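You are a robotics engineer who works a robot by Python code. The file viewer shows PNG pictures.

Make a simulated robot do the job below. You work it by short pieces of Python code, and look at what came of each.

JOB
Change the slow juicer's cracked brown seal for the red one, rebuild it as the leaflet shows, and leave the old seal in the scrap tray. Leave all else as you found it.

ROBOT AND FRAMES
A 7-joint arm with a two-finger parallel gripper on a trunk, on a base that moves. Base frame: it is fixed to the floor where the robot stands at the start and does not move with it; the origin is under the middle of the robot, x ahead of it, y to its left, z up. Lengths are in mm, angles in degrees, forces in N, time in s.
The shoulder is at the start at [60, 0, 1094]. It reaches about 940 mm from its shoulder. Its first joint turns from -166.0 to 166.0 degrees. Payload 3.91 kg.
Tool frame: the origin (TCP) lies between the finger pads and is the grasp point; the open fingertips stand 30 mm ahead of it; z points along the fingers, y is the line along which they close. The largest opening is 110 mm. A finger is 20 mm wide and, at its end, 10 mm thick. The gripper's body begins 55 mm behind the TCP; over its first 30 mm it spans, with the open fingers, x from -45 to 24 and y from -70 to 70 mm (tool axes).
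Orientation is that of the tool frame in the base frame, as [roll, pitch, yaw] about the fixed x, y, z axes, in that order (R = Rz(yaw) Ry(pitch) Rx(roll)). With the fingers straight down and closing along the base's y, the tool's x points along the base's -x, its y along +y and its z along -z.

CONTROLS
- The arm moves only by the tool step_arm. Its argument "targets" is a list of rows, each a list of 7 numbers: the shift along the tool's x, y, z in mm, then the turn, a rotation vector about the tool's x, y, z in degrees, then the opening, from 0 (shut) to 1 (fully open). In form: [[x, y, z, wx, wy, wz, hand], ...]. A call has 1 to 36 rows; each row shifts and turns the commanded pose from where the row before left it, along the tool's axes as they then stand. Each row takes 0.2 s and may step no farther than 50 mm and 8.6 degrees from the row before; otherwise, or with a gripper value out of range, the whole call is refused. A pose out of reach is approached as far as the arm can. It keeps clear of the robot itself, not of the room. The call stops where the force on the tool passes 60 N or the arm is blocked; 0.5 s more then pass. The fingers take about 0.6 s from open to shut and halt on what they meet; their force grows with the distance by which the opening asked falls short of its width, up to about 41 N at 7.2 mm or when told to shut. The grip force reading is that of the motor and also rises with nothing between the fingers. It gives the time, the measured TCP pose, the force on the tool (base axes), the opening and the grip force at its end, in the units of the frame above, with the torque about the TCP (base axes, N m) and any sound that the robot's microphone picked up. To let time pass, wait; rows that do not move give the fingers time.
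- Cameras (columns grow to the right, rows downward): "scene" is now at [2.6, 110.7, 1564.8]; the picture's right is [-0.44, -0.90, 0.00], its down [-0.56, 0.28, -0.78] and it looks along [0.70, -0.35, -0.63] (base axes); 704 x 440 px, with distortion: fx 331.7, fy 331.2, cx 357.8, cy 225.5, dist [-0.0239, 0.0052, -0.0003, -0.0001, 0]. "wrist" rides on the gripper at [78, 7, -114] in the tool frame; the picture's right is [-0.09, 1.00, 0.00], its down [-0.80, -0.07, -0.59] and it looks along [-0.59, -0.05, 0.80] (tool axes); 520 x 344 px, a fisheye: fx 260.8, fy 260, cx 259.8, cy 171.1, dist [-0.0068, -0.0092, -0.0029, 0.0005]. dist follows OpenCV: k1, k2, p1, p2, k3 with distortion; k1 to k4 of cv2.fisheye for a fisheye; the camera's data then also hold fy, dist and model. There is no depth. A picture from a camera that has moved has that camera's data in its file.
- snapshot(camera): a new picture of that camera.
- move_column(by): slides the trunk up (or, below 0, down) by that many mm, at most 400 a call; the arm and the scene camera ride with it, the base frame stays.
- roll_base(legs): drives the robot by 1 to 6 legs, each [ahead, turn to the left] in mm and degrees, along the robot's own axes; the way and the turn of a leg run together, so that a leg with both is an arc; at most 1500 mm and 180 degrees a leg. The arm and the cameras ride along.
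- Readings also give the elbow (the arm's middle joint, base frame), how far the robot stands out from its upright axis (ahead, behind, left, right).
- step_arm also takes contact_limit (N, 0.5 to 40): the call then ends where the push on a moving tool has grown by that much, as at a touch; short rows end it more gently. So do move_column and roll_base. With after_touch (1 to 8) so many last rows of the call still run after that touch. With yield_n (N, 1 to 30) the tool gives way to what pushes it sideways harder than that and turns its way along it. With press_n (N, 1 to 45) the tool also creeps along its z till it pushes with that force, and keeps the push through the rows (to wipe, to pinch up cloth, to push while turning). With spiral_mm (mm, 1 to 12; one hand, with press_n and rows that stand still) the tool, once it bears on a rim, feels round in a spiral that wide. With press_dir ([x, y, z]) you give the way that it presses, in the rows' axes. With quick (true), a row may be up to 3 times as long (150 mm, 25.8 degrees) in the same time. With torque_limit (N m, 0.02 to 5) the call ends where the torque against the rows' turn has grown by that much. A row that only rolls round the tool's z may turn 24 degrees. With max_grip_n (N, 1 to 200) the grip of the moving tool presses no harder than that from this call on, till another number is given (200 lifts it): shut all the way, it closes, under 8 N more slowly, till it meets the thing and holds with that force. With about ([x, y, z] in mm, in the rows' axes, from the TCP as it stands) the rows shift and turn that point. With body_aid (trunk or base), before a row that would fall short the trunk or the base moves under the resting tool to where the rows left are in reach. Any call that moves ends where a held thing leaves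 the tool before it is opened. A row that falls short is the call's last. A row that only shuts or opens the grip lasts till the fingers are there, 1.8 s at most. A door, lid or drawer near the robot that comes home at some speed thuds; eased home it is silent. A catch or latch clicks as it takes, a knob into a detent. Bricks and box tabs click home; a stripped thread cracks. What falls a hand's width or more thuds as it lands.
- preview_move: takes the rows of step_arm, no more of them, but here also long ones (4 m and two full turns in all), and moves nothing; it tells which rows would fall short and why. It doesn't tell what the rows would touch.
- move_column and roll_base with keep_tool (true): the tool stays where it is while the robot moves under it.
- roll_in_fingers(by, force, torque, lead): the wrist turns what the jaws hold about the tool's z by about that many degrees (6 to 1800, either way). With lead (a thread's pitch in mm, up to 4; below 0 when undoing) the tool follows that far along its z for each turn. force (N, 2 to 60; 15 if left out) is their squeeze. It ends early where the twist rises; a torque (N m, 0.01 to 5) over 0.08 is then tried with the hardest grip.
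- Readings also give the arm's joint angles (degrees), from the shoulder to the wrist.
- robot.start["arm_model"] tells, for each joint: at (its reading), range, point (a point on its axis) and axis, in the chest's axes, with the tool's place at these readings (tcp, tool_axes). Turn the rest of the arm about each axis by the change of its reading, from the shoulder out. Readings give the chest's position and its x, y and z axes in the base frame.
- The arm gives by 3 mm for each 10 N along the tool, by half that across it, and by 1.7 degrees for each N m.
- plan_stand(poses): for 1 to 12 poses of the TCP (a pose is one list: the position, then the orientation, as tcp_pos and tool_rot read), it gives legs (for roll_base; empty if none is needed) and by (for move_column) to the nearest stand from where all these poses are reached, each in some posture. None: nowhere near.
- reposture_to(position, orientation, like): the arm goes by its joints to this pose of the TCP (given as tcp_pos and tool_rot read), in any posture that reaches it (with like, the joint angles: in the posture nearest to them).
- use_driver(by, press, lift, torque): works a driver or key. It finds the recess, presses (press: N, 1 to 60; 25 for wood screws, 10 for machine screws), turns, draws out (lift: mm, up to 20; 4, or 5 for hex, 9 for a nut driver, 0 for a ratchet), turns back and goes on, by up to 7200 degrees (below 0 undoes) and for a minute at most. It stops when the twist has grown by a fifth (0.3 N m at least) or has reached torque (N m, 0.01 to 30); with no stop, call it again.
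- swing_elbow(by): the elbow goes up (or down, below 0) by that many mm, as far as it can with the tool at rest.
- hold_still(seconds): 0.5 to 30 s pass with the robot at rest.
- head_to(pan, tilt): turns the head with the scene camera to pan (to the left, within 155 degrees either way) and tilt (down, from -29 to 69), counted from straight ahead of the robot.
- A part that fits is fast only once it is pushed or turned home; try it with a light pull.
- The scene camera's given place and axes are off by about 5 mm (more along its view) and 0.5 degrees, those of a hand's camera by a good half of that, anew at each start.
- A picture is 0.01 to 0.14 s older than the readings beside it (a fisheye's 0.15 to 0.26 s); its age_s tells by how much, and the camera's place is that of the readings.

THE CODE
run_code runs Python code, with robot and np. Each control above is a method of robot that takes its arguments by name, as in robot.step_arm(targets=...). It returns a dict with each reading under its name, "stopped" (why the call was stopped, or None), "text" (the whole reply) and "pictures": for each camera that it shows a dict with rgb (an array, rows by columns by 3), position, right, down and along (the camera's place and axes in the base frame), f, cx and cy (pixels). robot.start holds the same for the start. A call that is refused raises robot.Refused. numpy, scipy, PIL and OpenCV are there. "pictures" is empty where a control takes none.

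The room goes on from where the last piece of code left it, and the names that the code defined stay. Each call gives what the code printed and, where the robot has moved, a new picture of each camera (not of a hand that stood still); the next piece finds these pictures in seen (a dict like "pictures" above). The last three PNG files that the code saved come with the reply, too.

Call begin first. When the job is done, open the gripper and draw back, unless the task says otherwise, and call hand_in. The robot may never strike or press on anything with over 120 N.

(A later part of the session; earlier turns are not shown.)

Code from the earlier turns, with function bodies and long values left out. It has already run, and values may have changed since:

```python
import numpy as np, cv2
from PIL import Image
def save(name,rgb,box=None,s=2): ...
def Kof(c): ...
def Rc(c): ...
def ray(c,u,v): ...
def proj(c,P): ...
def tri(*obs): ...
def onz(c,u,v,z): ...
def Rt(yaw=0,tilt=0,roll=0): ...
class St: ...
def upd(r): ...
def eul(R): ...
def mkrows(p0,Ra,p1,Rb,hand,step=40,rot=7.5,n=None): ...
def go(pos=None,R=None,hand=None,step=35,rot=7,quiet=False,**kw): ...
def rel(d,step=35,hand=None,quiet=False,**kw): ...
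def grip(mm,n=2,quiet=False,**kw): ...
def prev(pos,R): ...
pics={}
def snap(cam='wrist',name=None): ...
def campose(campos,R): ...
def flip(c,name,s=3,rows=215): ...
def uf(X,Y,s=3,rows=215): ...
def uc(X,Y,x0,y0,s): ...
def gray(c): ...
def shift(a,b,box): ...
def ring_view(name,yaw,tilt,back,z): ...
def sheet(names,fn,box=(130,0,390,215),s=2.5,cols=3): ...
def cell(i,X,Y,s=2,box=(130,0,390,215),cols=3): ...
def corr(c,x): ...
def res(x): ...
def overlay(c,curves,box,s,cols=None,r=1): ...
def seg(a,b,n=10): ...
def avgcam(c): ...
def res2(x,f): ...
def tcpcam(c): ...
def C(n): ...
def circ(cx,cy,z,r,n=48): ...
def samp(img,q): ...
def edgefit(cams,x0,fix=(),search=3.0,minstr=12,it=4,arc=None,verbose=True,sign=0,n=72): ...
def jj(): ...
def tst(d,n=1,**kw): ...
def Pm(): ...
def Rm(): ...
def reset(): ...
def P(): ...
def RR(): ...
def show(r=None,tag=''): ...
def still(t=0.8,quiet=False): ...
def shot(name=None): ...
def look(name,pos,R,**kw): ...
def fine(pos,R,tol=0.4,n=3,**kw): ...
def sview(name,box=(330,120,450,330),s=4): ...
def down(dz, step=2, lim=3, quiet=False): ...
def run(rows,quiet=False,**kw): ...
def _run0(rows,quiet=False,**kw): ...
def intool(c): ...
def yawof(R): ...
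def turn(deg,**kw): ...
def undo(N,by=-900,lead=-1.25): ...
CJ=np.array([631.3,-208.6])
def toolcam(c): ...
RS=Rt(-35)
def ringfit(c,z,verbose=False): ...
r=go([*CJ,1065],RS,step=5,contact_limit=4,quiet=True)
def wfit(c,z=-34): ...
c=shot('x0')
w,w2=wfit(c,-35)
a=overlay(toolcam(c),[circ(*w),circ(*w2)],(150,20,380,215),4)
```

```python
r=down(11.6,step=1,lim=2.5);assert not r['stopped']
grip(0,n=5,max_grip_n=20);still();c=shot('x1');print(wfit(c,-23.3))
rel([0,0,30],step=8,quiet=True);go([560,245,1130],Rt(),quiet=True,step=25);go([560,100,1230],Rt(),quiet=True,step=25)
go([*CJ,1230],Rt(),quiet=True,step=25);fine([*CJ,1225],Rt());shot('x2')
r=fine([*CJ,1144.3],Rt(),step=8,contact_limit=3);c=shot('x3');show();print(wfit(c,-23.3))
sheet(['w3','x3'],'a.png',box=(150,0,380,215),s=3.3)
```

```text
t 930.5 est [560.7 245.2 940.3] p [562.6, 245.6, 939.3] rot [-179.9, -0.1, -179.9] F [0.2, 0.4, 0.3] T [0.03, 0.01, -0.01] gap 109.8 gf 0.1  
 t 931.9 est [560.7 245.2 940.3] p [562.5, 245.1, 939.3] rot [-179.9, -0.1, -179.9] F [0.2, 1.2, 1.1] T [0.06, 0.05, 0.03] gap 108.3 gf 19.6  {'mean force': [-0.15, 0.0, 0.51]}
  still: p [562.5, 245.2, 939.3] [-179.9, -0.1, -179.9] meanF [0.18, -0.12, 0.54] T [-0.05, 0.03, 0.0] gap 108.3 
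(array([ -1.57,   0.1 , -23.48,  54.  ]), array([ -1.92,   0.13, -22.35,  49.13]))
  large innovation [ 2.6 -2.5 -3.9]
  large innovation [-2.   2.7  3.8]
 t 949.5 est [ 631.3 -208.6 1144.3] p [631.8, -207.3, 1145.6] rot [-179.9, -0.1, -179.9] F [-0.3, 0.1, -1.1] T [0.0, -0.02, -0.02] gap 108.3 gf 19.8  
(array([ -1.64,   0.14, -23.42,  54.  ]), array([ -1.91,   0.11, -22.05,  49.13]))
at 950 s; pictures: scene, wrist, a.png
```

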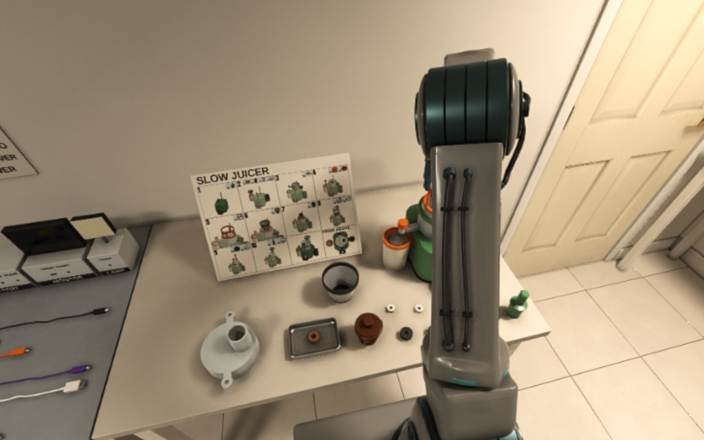

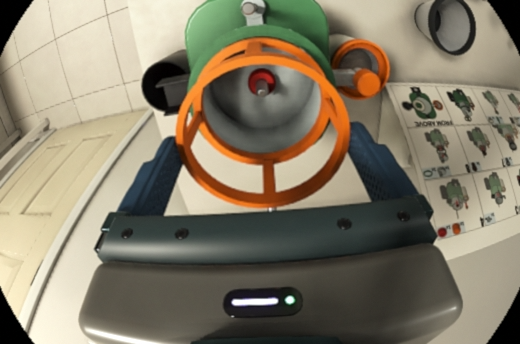

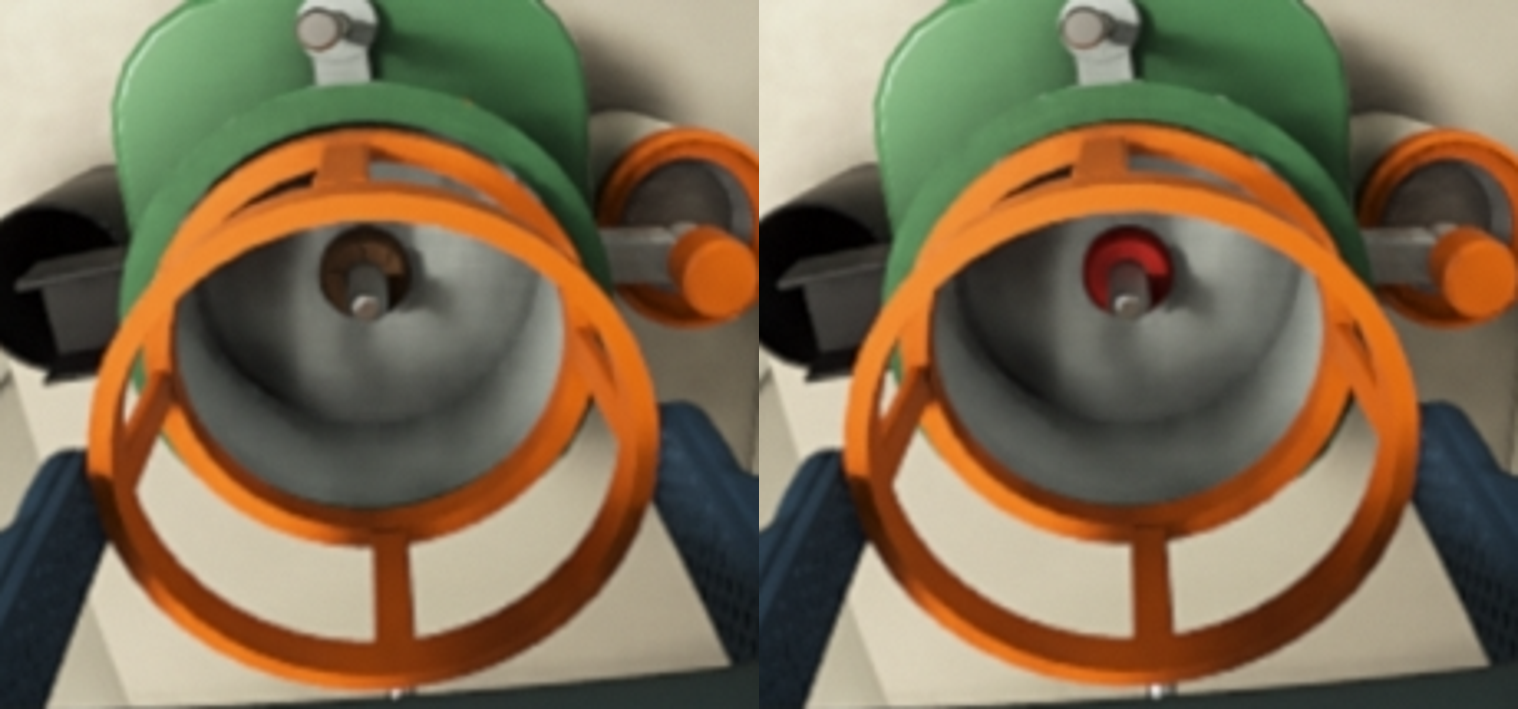

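```python
fine([CJ[0]+1.7,CJ[1]+0.3,1138],Rt(),step=2,contact_limit=3)
r=down(45,step=1.5,lim=3);c=shot('x4');print(ringfit(c,P()[2]),wfit(c,-23.3),ringfit(pics['w2'],1089),wfit(pics['w2'],-23.3))
sheet(['w2','x4'],'a.png',box=(150,0,380,215),s=3.3)
```

```text
TOUCH t 952.7 est [ 633.3 -208.1 1133.5] p [631.2, -207.8, 1133.5] [180.0, -0.1, -179.9] F [0.7, 0.3, 0.5] T [0.05, -0.02, -0.02] gap 108.3 
[ -3.44   0.27 -76.16] (array([ -1.78,   0.1 , -23.42,  54.  ]), array([ -1.85,   0.12, -22.19,  49.13])) [  0.69  -0.29 -48.19] (array([ -0.13,   0.15, -23.77,  54.  ]), array([ -0.23,   0.22, -22.48,  49.13]))
at 953 s; pictures: scene, wrist, a.png
```

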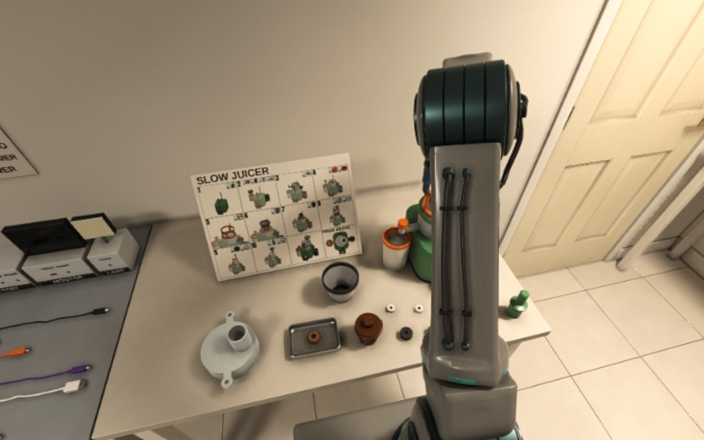

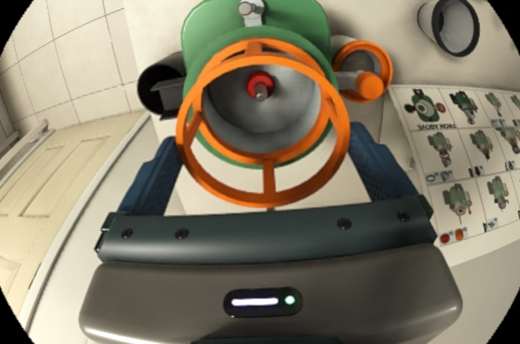

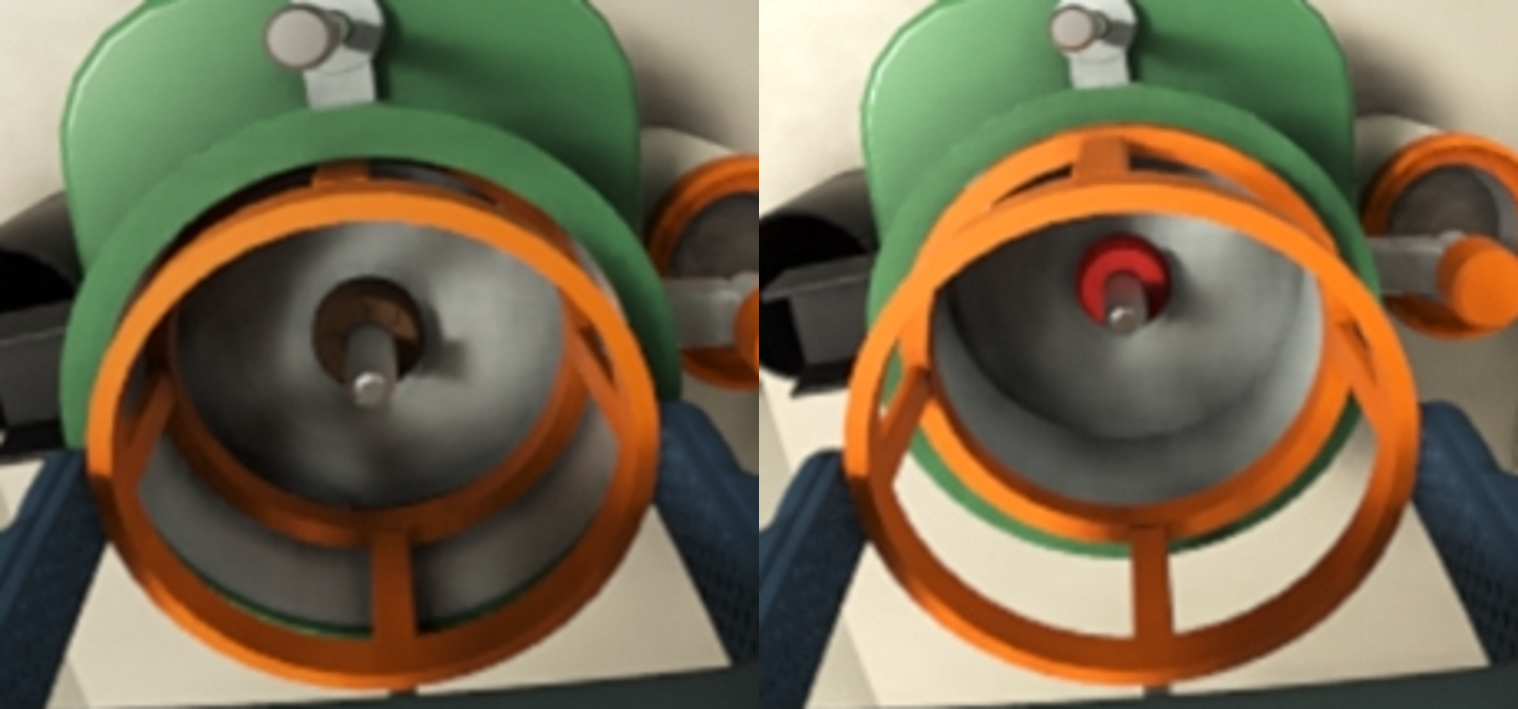

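```python
t=toolcam(pics['x4'])
ro=edgefit([t],[0,0,-90.5,66.5],search=3,fix=(2,3),n=144,minstr=8,arc=(-1,-0.2))
ro2=edgefit([t],[0,0,-90.5,66.5],search=3,fix=(2,3),n=144,minstr=8)
wb=edgefit([t],[-1,0,-90.5,49.1],search=3,fix=(2,3),n=144,arc=(-1,-0.1))
wb2=edgefit([t],[-1,0,-90.5,55],search=3,fix=(2,),n=144)
t3=toolcam(pics['w3'])
print('w3');edgefit([t3],[0,0,-101.3,66.5],search=3,fix=(2,3),n=144,minstr=8);edgefit([t3],[0,0,-90.5,49.1],search=3,fix=(2,3),n=144,arc=(-1,-0.1))
print('w5');edgefit([toolcam(pics['w5'])],[0,0,-90.5,55],search=3,fix=(2,),n=144,arc=(0.5,1));edgefit([toolcam(pics['w5'])],[0,0,-90.5,49.1],search=3,fix=(2,3),n=144,arc=(-1,-0.1))
Image.fromarray(overlay(t,[circ(*ro2,n=90),circ(*wb,n=90),circ(*wb[:3],55,n=90),circ(*ro2[:3],56.6,n=90)],(170,15,360,185),8)).save('a.png')
```

```text
[ -0.76  -1.05 -90.5   66.5 ] n 56 med 0.01
[ -0.41  -1.05 -90.5   66.5 ] n 112 med 0.25
[ -1.28  -0.12 -90.5   49.1 ] n 68 med 0.25
[ -1.59   0.96 -90.5   55.28] n 76 med 0.43
w3
[   0.18   -0.44 -101.3    66.5 ] n 86 med 0.35
[ -0.16   0.04 -90.5   49.1 ] n 66 med 0.48
w5
[  0.35   0.07 -90.5   56.21] n 46 med 0.26
[  0.19   0.   -90.5   49.1 ] n 63 med 0.26
at 953 s; pictures: a.png
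```

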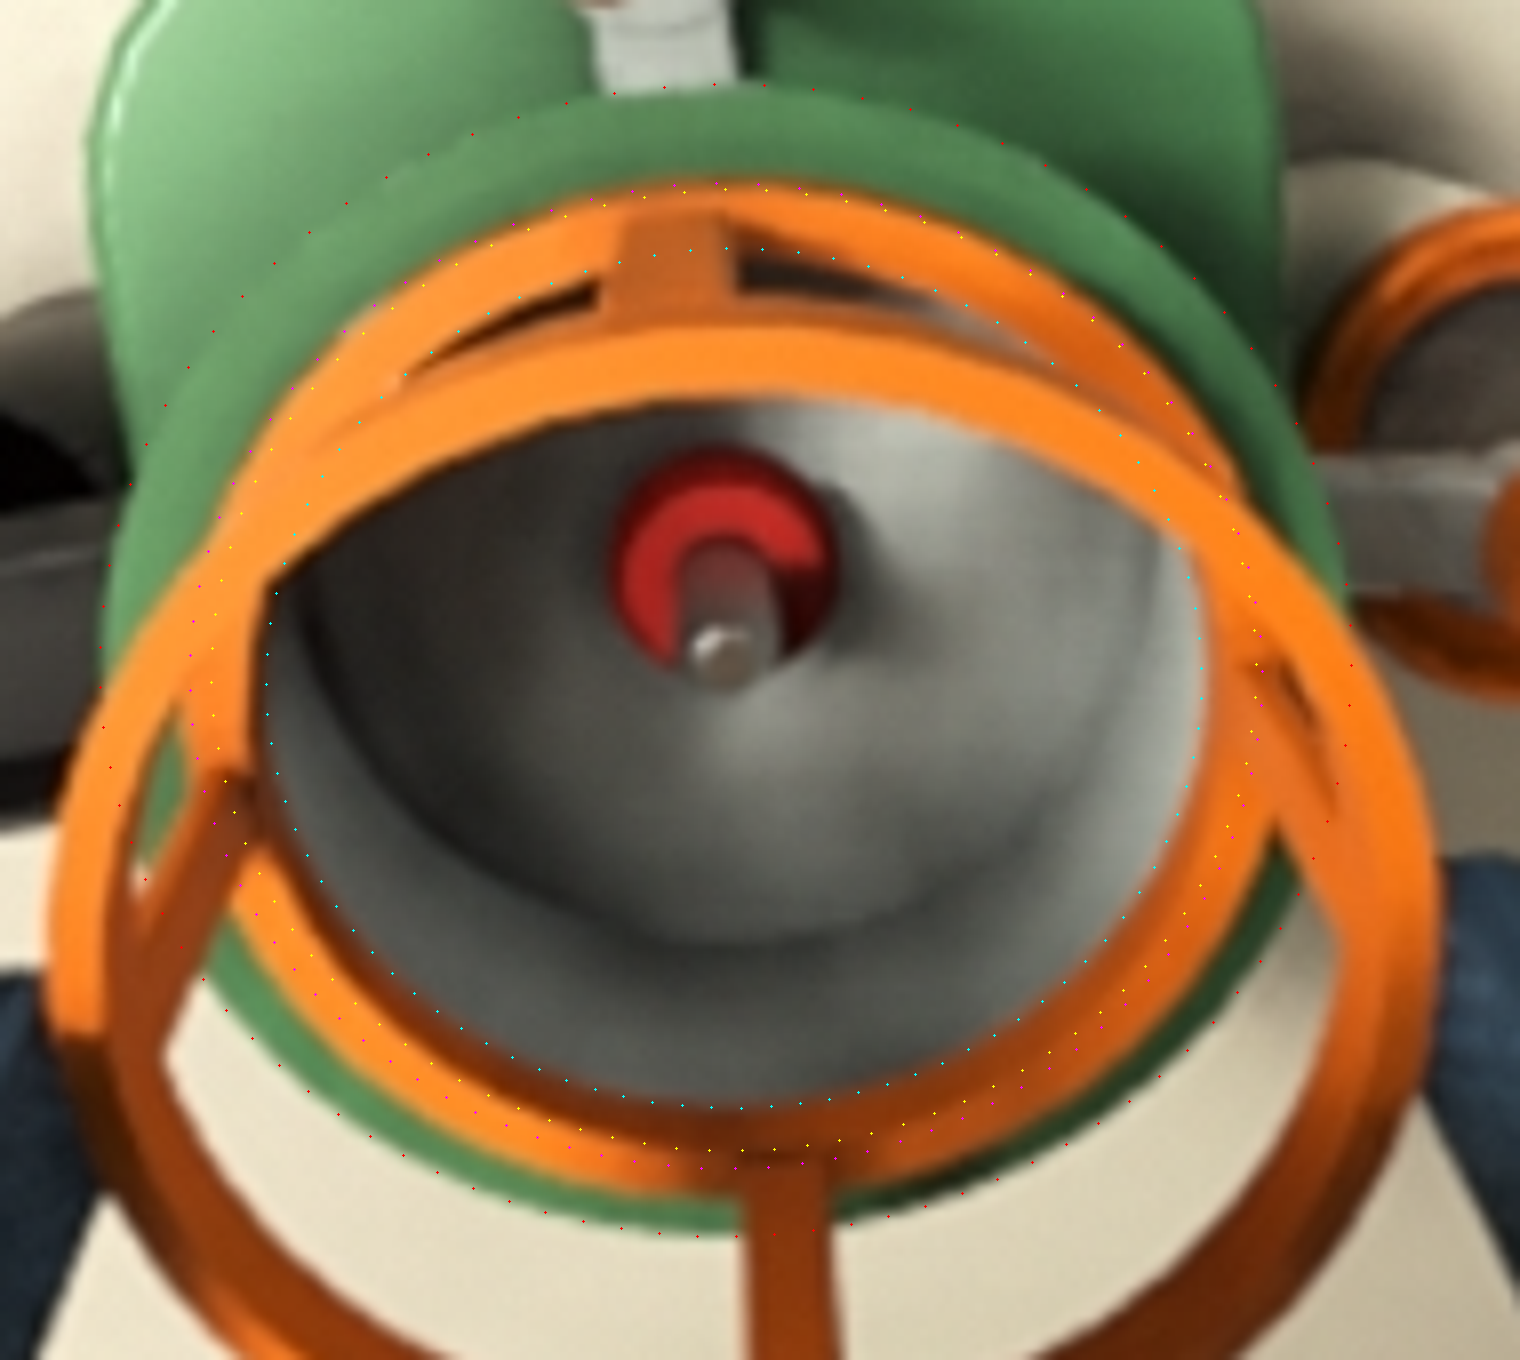

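```python
def woff(c,dz):
    t=toolcam(c)
    ro=edgefit([t],[0,0,-90.5-dz,66.5],search=3,fix=(2,3),n=144,minstr=8,verbose=False)
    wb=edgefit([t],[-1,0,-90.5,49.1],search=3,fix=(2,3),n=144,arc=(-1,-0.1),verbose=False)
    return (ro-wb)[:2]
rel([0.7,-0.95,1.5],quiet=True)
for i in range(5):
    e=woff(shot('x5'),1.5);print('offset',e,P())
    if np.linalg.norm(e)<0.35: break
    rel([*(e*0.9),0],quiet=True)
r=down(8,step=0.8,lim=3);still();c=shot('x6');print(woff(c,P()[2]-1133.5))
```

```text
offset [0.85 0.12] [ 633.52 -208.62 1135.02]
offset [-0.1   0.34] [ 634.29 -208.51 1135.02]
offset [-0.99  0.56] [ 634.2  -208.2  1135.02]
offset [-0.17  0.26] [ 633.37 -207.95 1134.91]
 t 959.2 est [ 633.4 -207.8 1126.9] p [633.5, -207.2, 1127.0] rot [-179.9, -0.1, -179.9] F [0.1, -0.2, -0.2] T [-0.02, -0.05, 0.03] gap 108.3 gf 19.3  
  still: p [633.5, -207.2, 1127.2] [-179.9, -0.1, -179.9] meanF [0.43, -0.05, -0.26] T [0.01, 0.01, 0.02] gap 108.3 
[ 0.04 -0.26]
at 961 s; pictures: scene, wrist
```

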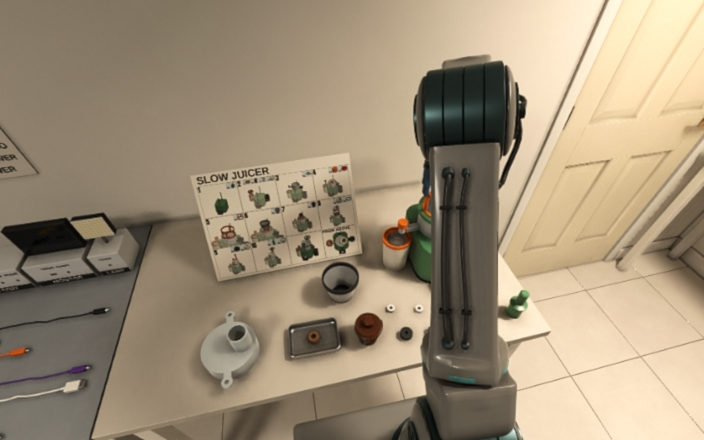

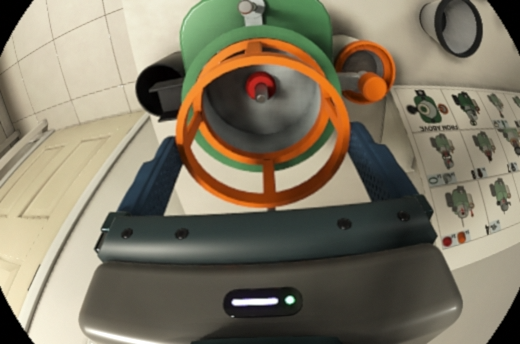

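```python
r=down(57,step=1.6,lim=4);still();c=shot('x7')
print(ringfit(c,P()[2]),wfit(c,-23.3));print(ringfit(pics['w1'],1074),wfit(pics['w1'],-23.3))
sheet(['w1','x7'],'a.png',box=(150,0,380,215),s=3.3)
```

```text
TOUCH t 968.3 est [ 633.4 -207.8 1075.2] p [634.7, -207.6, 1075.2] [180.0, -0.1, -179.9] F [-0.1, -0.1, 0.7] T [0.01, 0.0, 0.01] gap 108.3 
  still: p [634.2, -205.9, 1074.4] [180.0, -0.1, -179.9] meanF [0.25, 0.01, 0.54] T [0.01, 0.02, -0.05] gap 108.3 
[ -2.24  -0.05 -26.47] (array([ -1.52,   0.14, -23.36,  54.  ]), array([ -1.79,   0.17, -22.22,  49.13]))
[ -0.36   0.56 -29.48] (array([  0.54,   0.12, -23.81,  54.  ]), array([ -0.15,   0.08, -22.97,  49.13]))
at 970 s; pictures: scene, wrist, a.png
```

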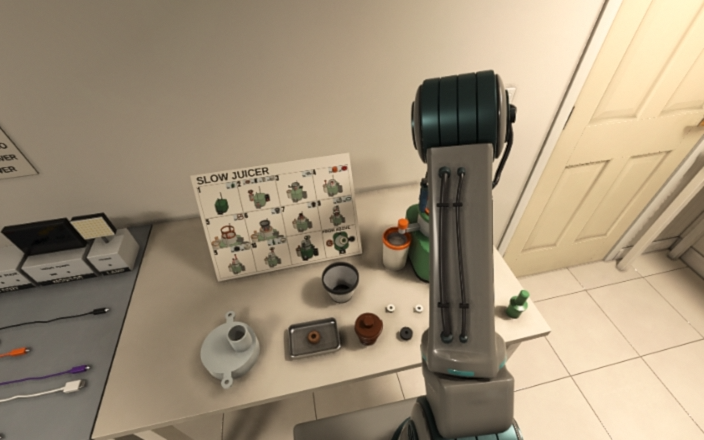

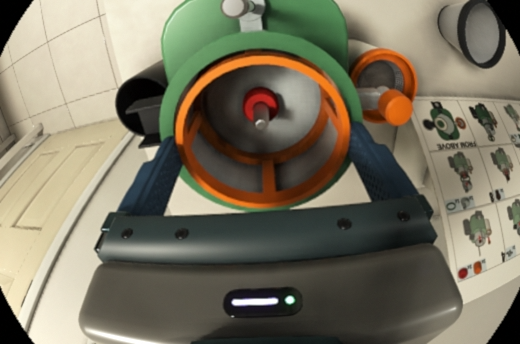

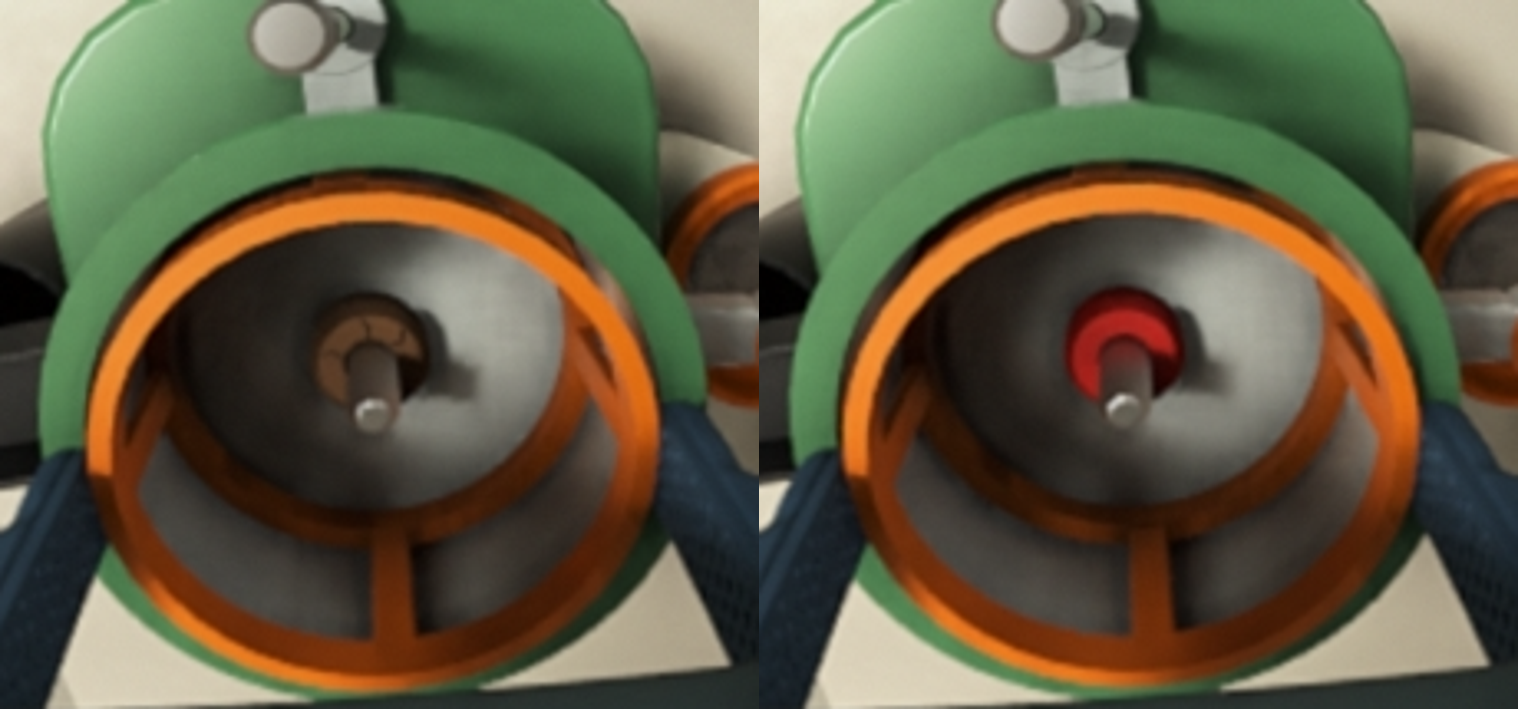

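```python
rel([0,-0.6,0],quiet=True);still()
grip(110,n=4,quiet=True);r=rel([0,0,12],step=1.5,contact_limit=3,quiet=True)
go([*CJ,1160],Rt(),step=12,quiet=True)
look('F0',[625,-208,1170],Rt())
for n in ('E0','F0'):
    print(n);edgefit([C(n)],[*CJ,1051.3,54],search=2,fix=(3,),sign=-1);edgefit([C(n)],[*CJ,1043,66.5],search=2,fix=(3,),minstr=8)
go([560,60,1190],Rt(),quiet=True);go([555,85,1050],Rt(),quiet=True)
fine([555,85,985],Rt(),step=15)
def sfit(c,z):
    return edgefit([toolcam(c)],[0,0,z,47.9],search=3,fix=(2,3),verbose=False,arc=(-1,0.1),sign=1)[:2]
c=shot('y0');e=sfit(c,-21.5-(P()[2]-951.4));print(e,sfit(pics['t5'],-21.5),sfit(pics['t3'],-21.5))
r=fine([555+e[0]*.7,85+e[1]*.7,951.4],Rt(),step=4,contact_limit=3);show();c=shot('y1');print(sfit(c,-21.5))
sheet(['E0','F0'],'a.png',box=(190,0,350,160),s=4.8);sheet(['pk_strainer','y1'],'b.png',box=(150,30,380,215),s=3)
```

```text
still: p [633.3, -206.2, 1074.2] [180.0, -0.1, -179.9] meanF [-0.02, 0.53, 0.53] T [0.03, 0.03, -0.02] gap 108.3 
E0
[ 630.44 -207.96 1051.45   54.  ] n 72 med 0.23
[ 630.66 -208.02 1042.65   66.5 ] n 62 med 0.24
F0
[ 630.99 -208.85 1052.28   54.  ] n 72 med 0.25
[ 631.67 -208.87 1043.28   66.5 ] n 64 med 0.23
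[-3.42 -0.32] [-3.2  -0.07] [-3.25 -0.23]
 t 987.1 est [552.4  84.9 951.1] p [552.0, 85.2, 950.2] rot [180.0, -0.1, -179.9] F [-0.2, 0.3, -0.1] T [0.01, -0.03, 0.01] gap 110.0 gf 0.0  
[-0.08 -0.79]
at 988 s; pictures: scene, wrist, a.png, b.png
```

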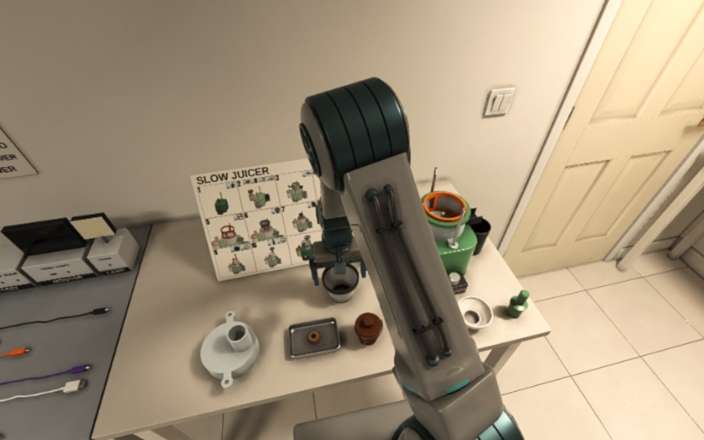

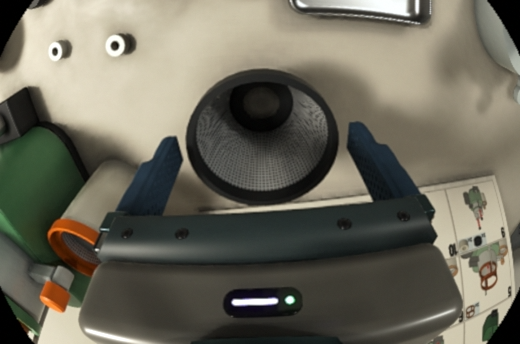

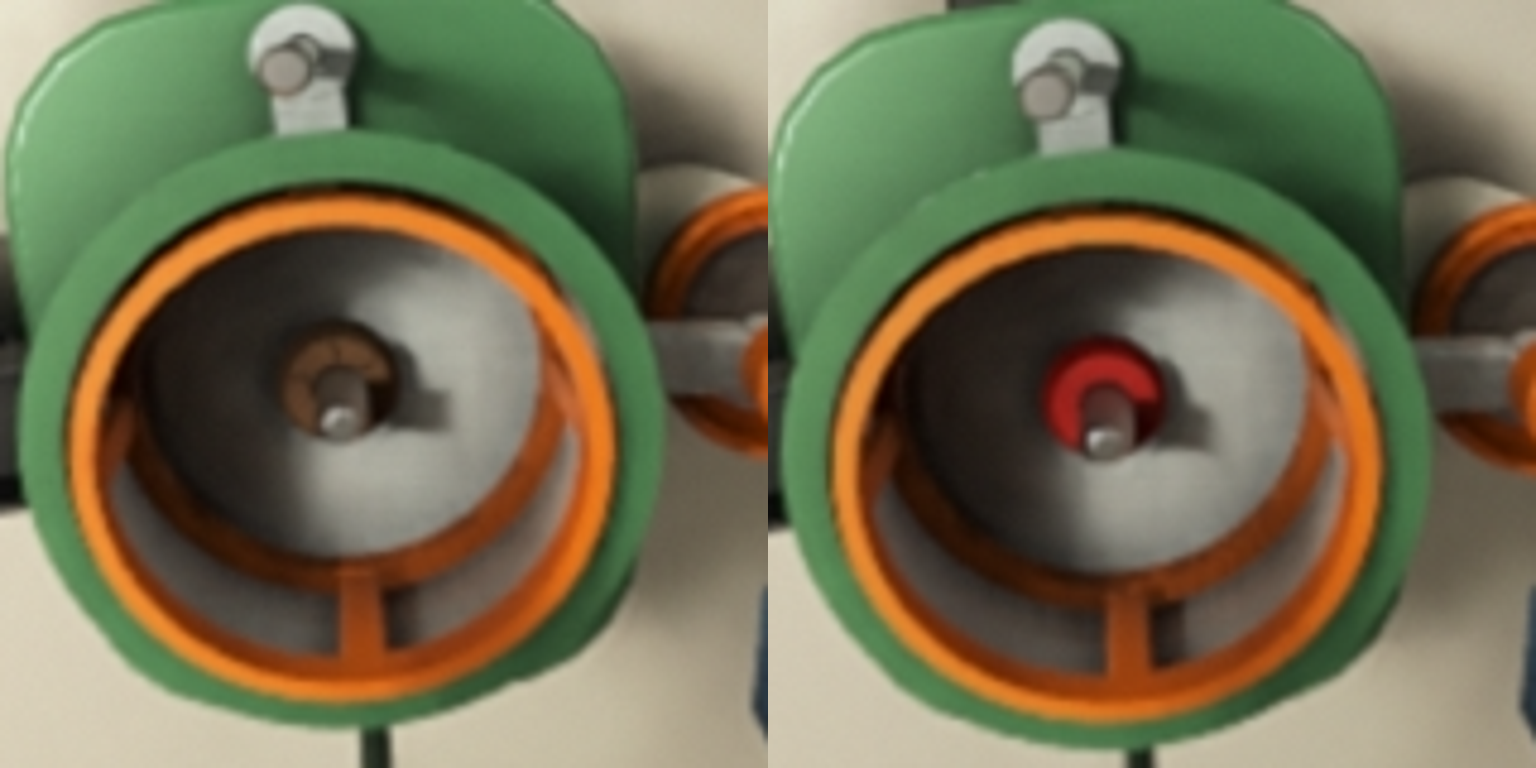

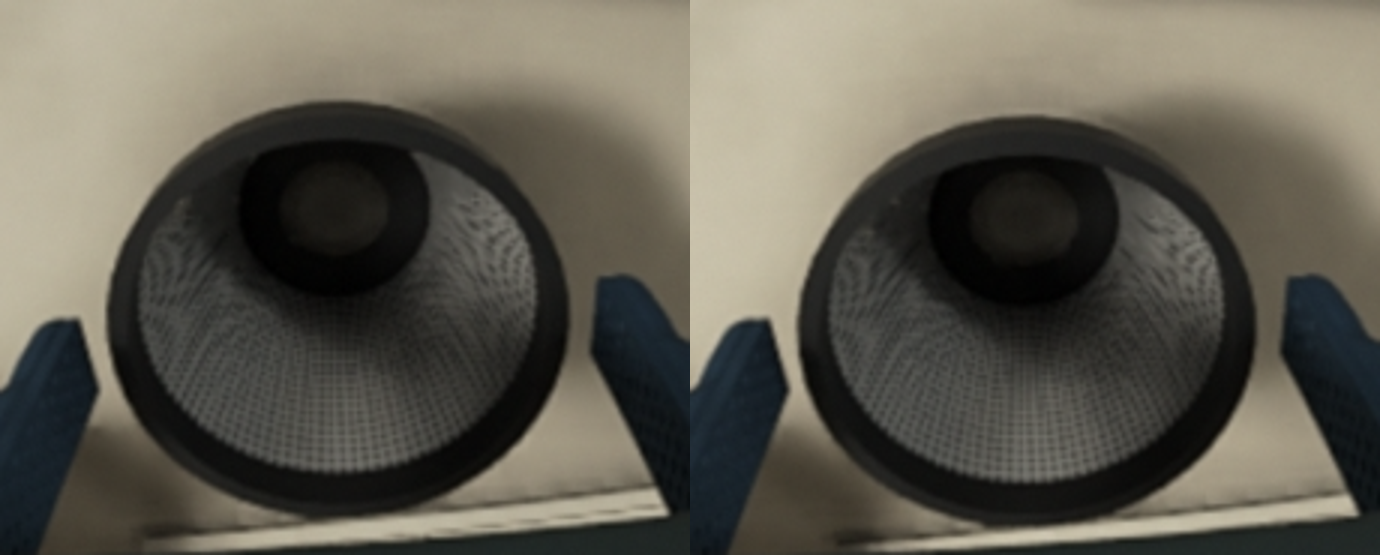

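```python
ref=sfit(pics['t5'],-21.5)
for i in range(4):
    e=sfit(shot('y1'),-21.5)-ref;print(e)
    if np.linalg.norm(e)<0.5: break
    rel([*(e*0.85),0],quiet=True)
grip(0,n=5,max_grip_n=22);still();c=shot('y2');print(sfit(c,-21.5),ref)
rel([0,0,30],step=8,quiet=True);go([555,85,1130],Rt(),quiet=True,step=25);go([560,60,1235],Rt(),quiet=True,step=25)
go([*CJ,1235],Rt(),quiet=True,step=25);fine([CJ[0]+1,CJ[1],1225],Rt())
r=fine([CJ[0]+1,CJ[1],1149.4],Rt(),step=6,contact_limit=3);c=shot('y3');show();print(sfit(c,-21.5))
def wtop(c,z):
    return edgefit([toolcam(c)],[0,0,1051.3-z,54],search=3,fix=(2,3),verbose=False,arc=(0,1),sign=-1,n=144)[:2]
print(wtop(pics['t3'],1149.4),wtop(c,1149.4))
sheet(['t3','y3'],'a.png',box=(150,0,380,215),s=3.3)
```

```text
[ 3.11 -0.75]
[0.39 0.78]
[ 0.29 -0.42]
[ 0.41 -0.48]
 t 993.1 est [556.   83.8 951.1] p [554.2, 82.9, 951.2] rot [180.0, -0.1, -179.9] F [-0.3, 0.6, 0.3] T [0.01, -0.01, 0.0] gap 95.3 gf 19.1  {'mean force': [-0.05, 0.09, 0.21]}
  still: p [554.2, 82.9, 951.2] [180.0, -0.1, -179.9] meanF [-0.33, -0.34, 0.63] T [-0.04, 0.02, 0.01] gap 95.3 
[-2.55  0.01] [-3.2  -0.07]
 t 1008.1 est [ 632.  -208.8 1149.5] p [631.4, -209.2, 1149.6] rot [180.0, 0.3, -179.9] F [-0.4, -0.2, -0.6] T [0.02, 0.01, -0.01] gap 95.3 gf 18.7  
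[-2.58 -0.01]
[0.13 0.51] [-1.89  0.18]
at 1009 s; pictures: scene, wrist, a.png
```

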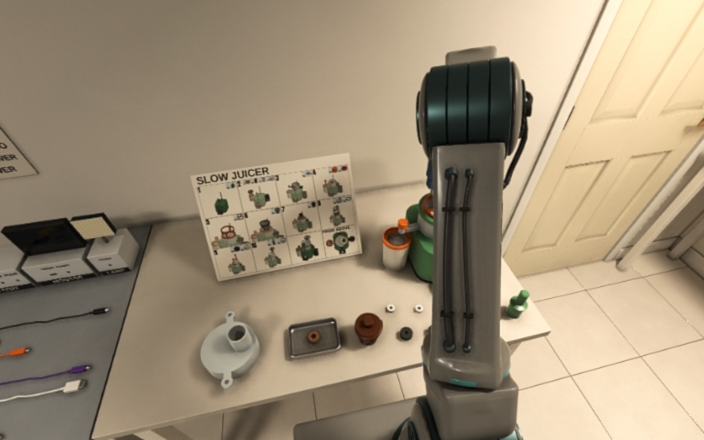

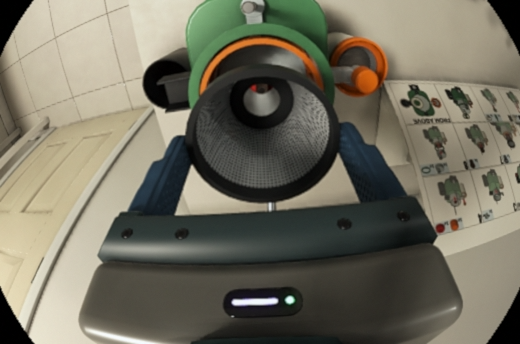

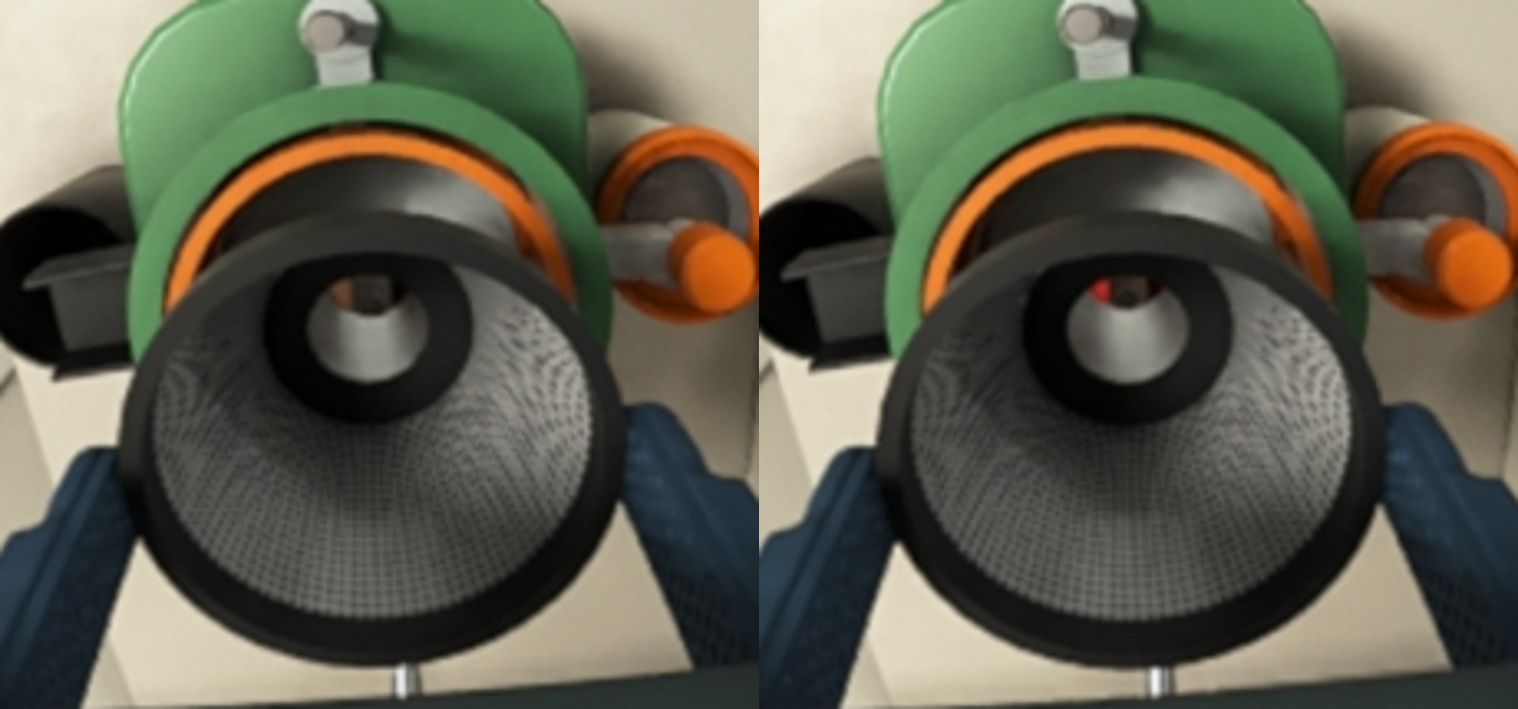

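```python
fine([CJ[0]-0.2,CJ[1],1104.5],Rt(),step=3,contact_limit=3)
print('refs',wtop(pics['t2'],1104.5),wtop(pics['t1'],1084.5),sfit(pics['t1'],-21.5) )
goal=wtop(pics['t1'],1084.5)+(sfit(pics['y3'],-21.5)-ref)
for i in range(4):
    e=wtop(shot('y4'),P()[2])-goal;print(e,P())
    if np.linalg.norm(e)<0.5: break
    rel([*(e*0.8),0],quiet=True)
r=down(24,step=1,lim=3.5);still();c=shot('y5');print(wtop(c,1084.5))
sheet(['t1','y5'],'a.png',box=(150,0,380,215),s=3.3)
```

```text
refs [-0.54  0.39] [-1.42  0.09] [-2.7   0.52]
[0.42 0.88] [ 631.1 -208.6 1104.5]
[ 0.44 -0.67] [ 631.44 -207.9  1104.5 ]
[-0.48  0.55] [ 631.79 -208.43 1104.5 ]
[ 0.25 -0.65] [ 631.4  -207.99 1104.5 ]
  TOUCH t 1021.9 est [ 631.6 -208.5 1084.5] p [632.2, -209.3, 1084.5] [179.9, -0.1, -179.9] F [-0.4, 0.6, 1.2] T [0.03, 0.0, 0.01] gap 95.3 
  still: p [632.1, -209.3, 1084.5] [179.9, -0.1, -179.9] meanF [0.12, 0.11, 0.6] T [0.01, -0.02, 0.01] gap 95.3 
[0.15 0.71]
at 1023 s; pictures: scene, wrist, a.png
```

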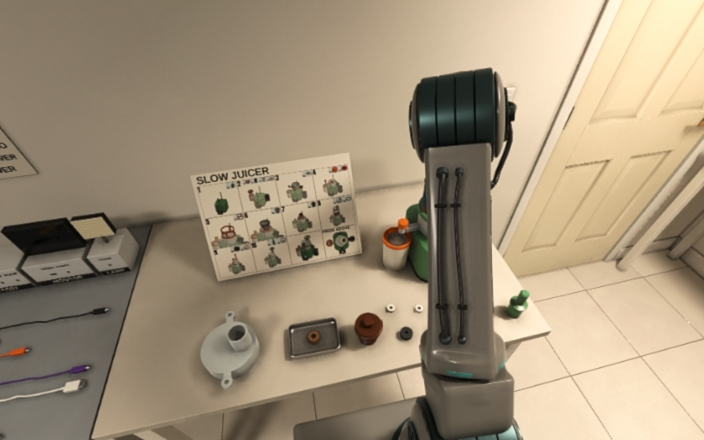

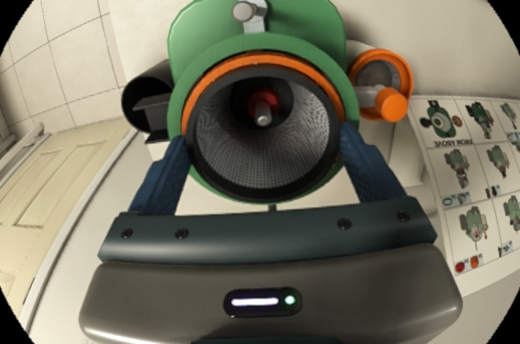

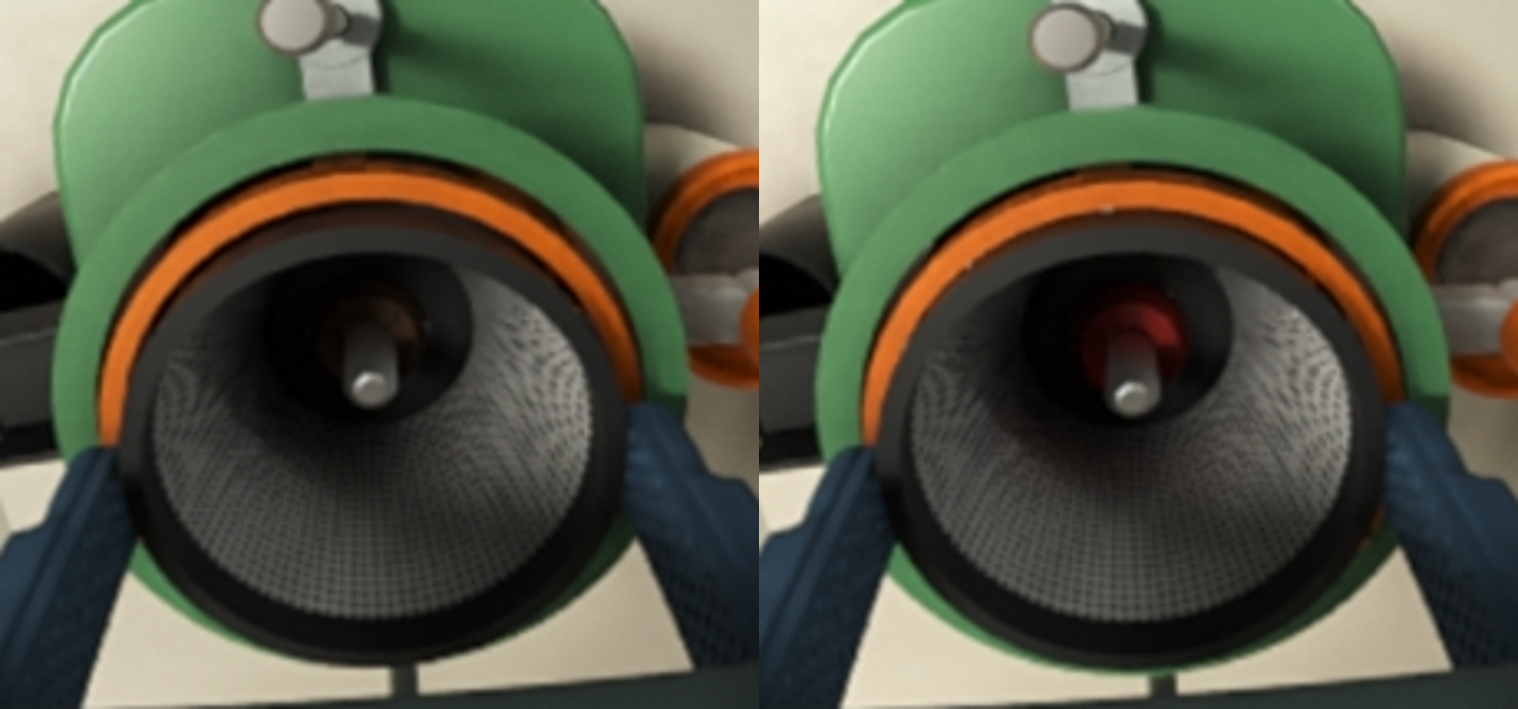

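```python
rel([1.2,0.7,0.8],quiet=True);r=down(3,step=0.7,lim=3);c=shot('y6');print(wtop(c,1084.5),goal)
grip(110,n=4,quiet=True);r=rel([0,0,14],step=2,contact_limit=3,quiet=True)
go([*CJ,1160],Rt(),step=12,quiet=True)
look('F1',[625,-208,1170],Rt());look('F2',[660,-208,1160],Rt())
for ns in (('D0','D1'),('F1','F2')):
    print(ns);cs=[C(n) for n in ns]
    edgefit(cs,[*CJ,1043,66.5],search=2,fix=(3,),minstr=8);edgefit(cs,[*CJ,1051.3,54],search=2,fix=(3,),sign=-1,arc=(-0.3,1));edgefit(cs,[*CJ,1062,47.9],search=2,fix=(3,),sign=1,arc=(-1,0.3))
sheet(['D1','F2'],'a.png',box=(190,0,350,160),s=4.8)
```

```text
TOUCH t 1025.0 est [ 632.9 -207.9 1084.7] p [631.4, -207.9, 1084.7] [-180.0, -0.1, -179.9] F [0.0, -0.6, 0.7] T [-0.01, 0.03, 0.01] gap 95.3 
[-0.54 -0.5 ] [-0.79  0.15]
('D0', 'D1')
[ 631.5  -208.47 1043.68   66.5 ] n 105 med 0.25
[ 631.53 -208.48 1051.51   54.  ] n 81 med 0.23
[ 631.99 -208.13 1062.11   47.9 ] n 66 med 0.23
('F1', 'F2')
[ 631.82 -207.89 1042.99   66.5 ] n 104 med 0.27
[ 631.23 -207.69 1050.71   54.  ] n 81 med 0.25
[ 629.21 -206.2  1064.73   47.9 ] n 62 med 0.48
at 1033 s; pictures: scene, wrist, a.png
```

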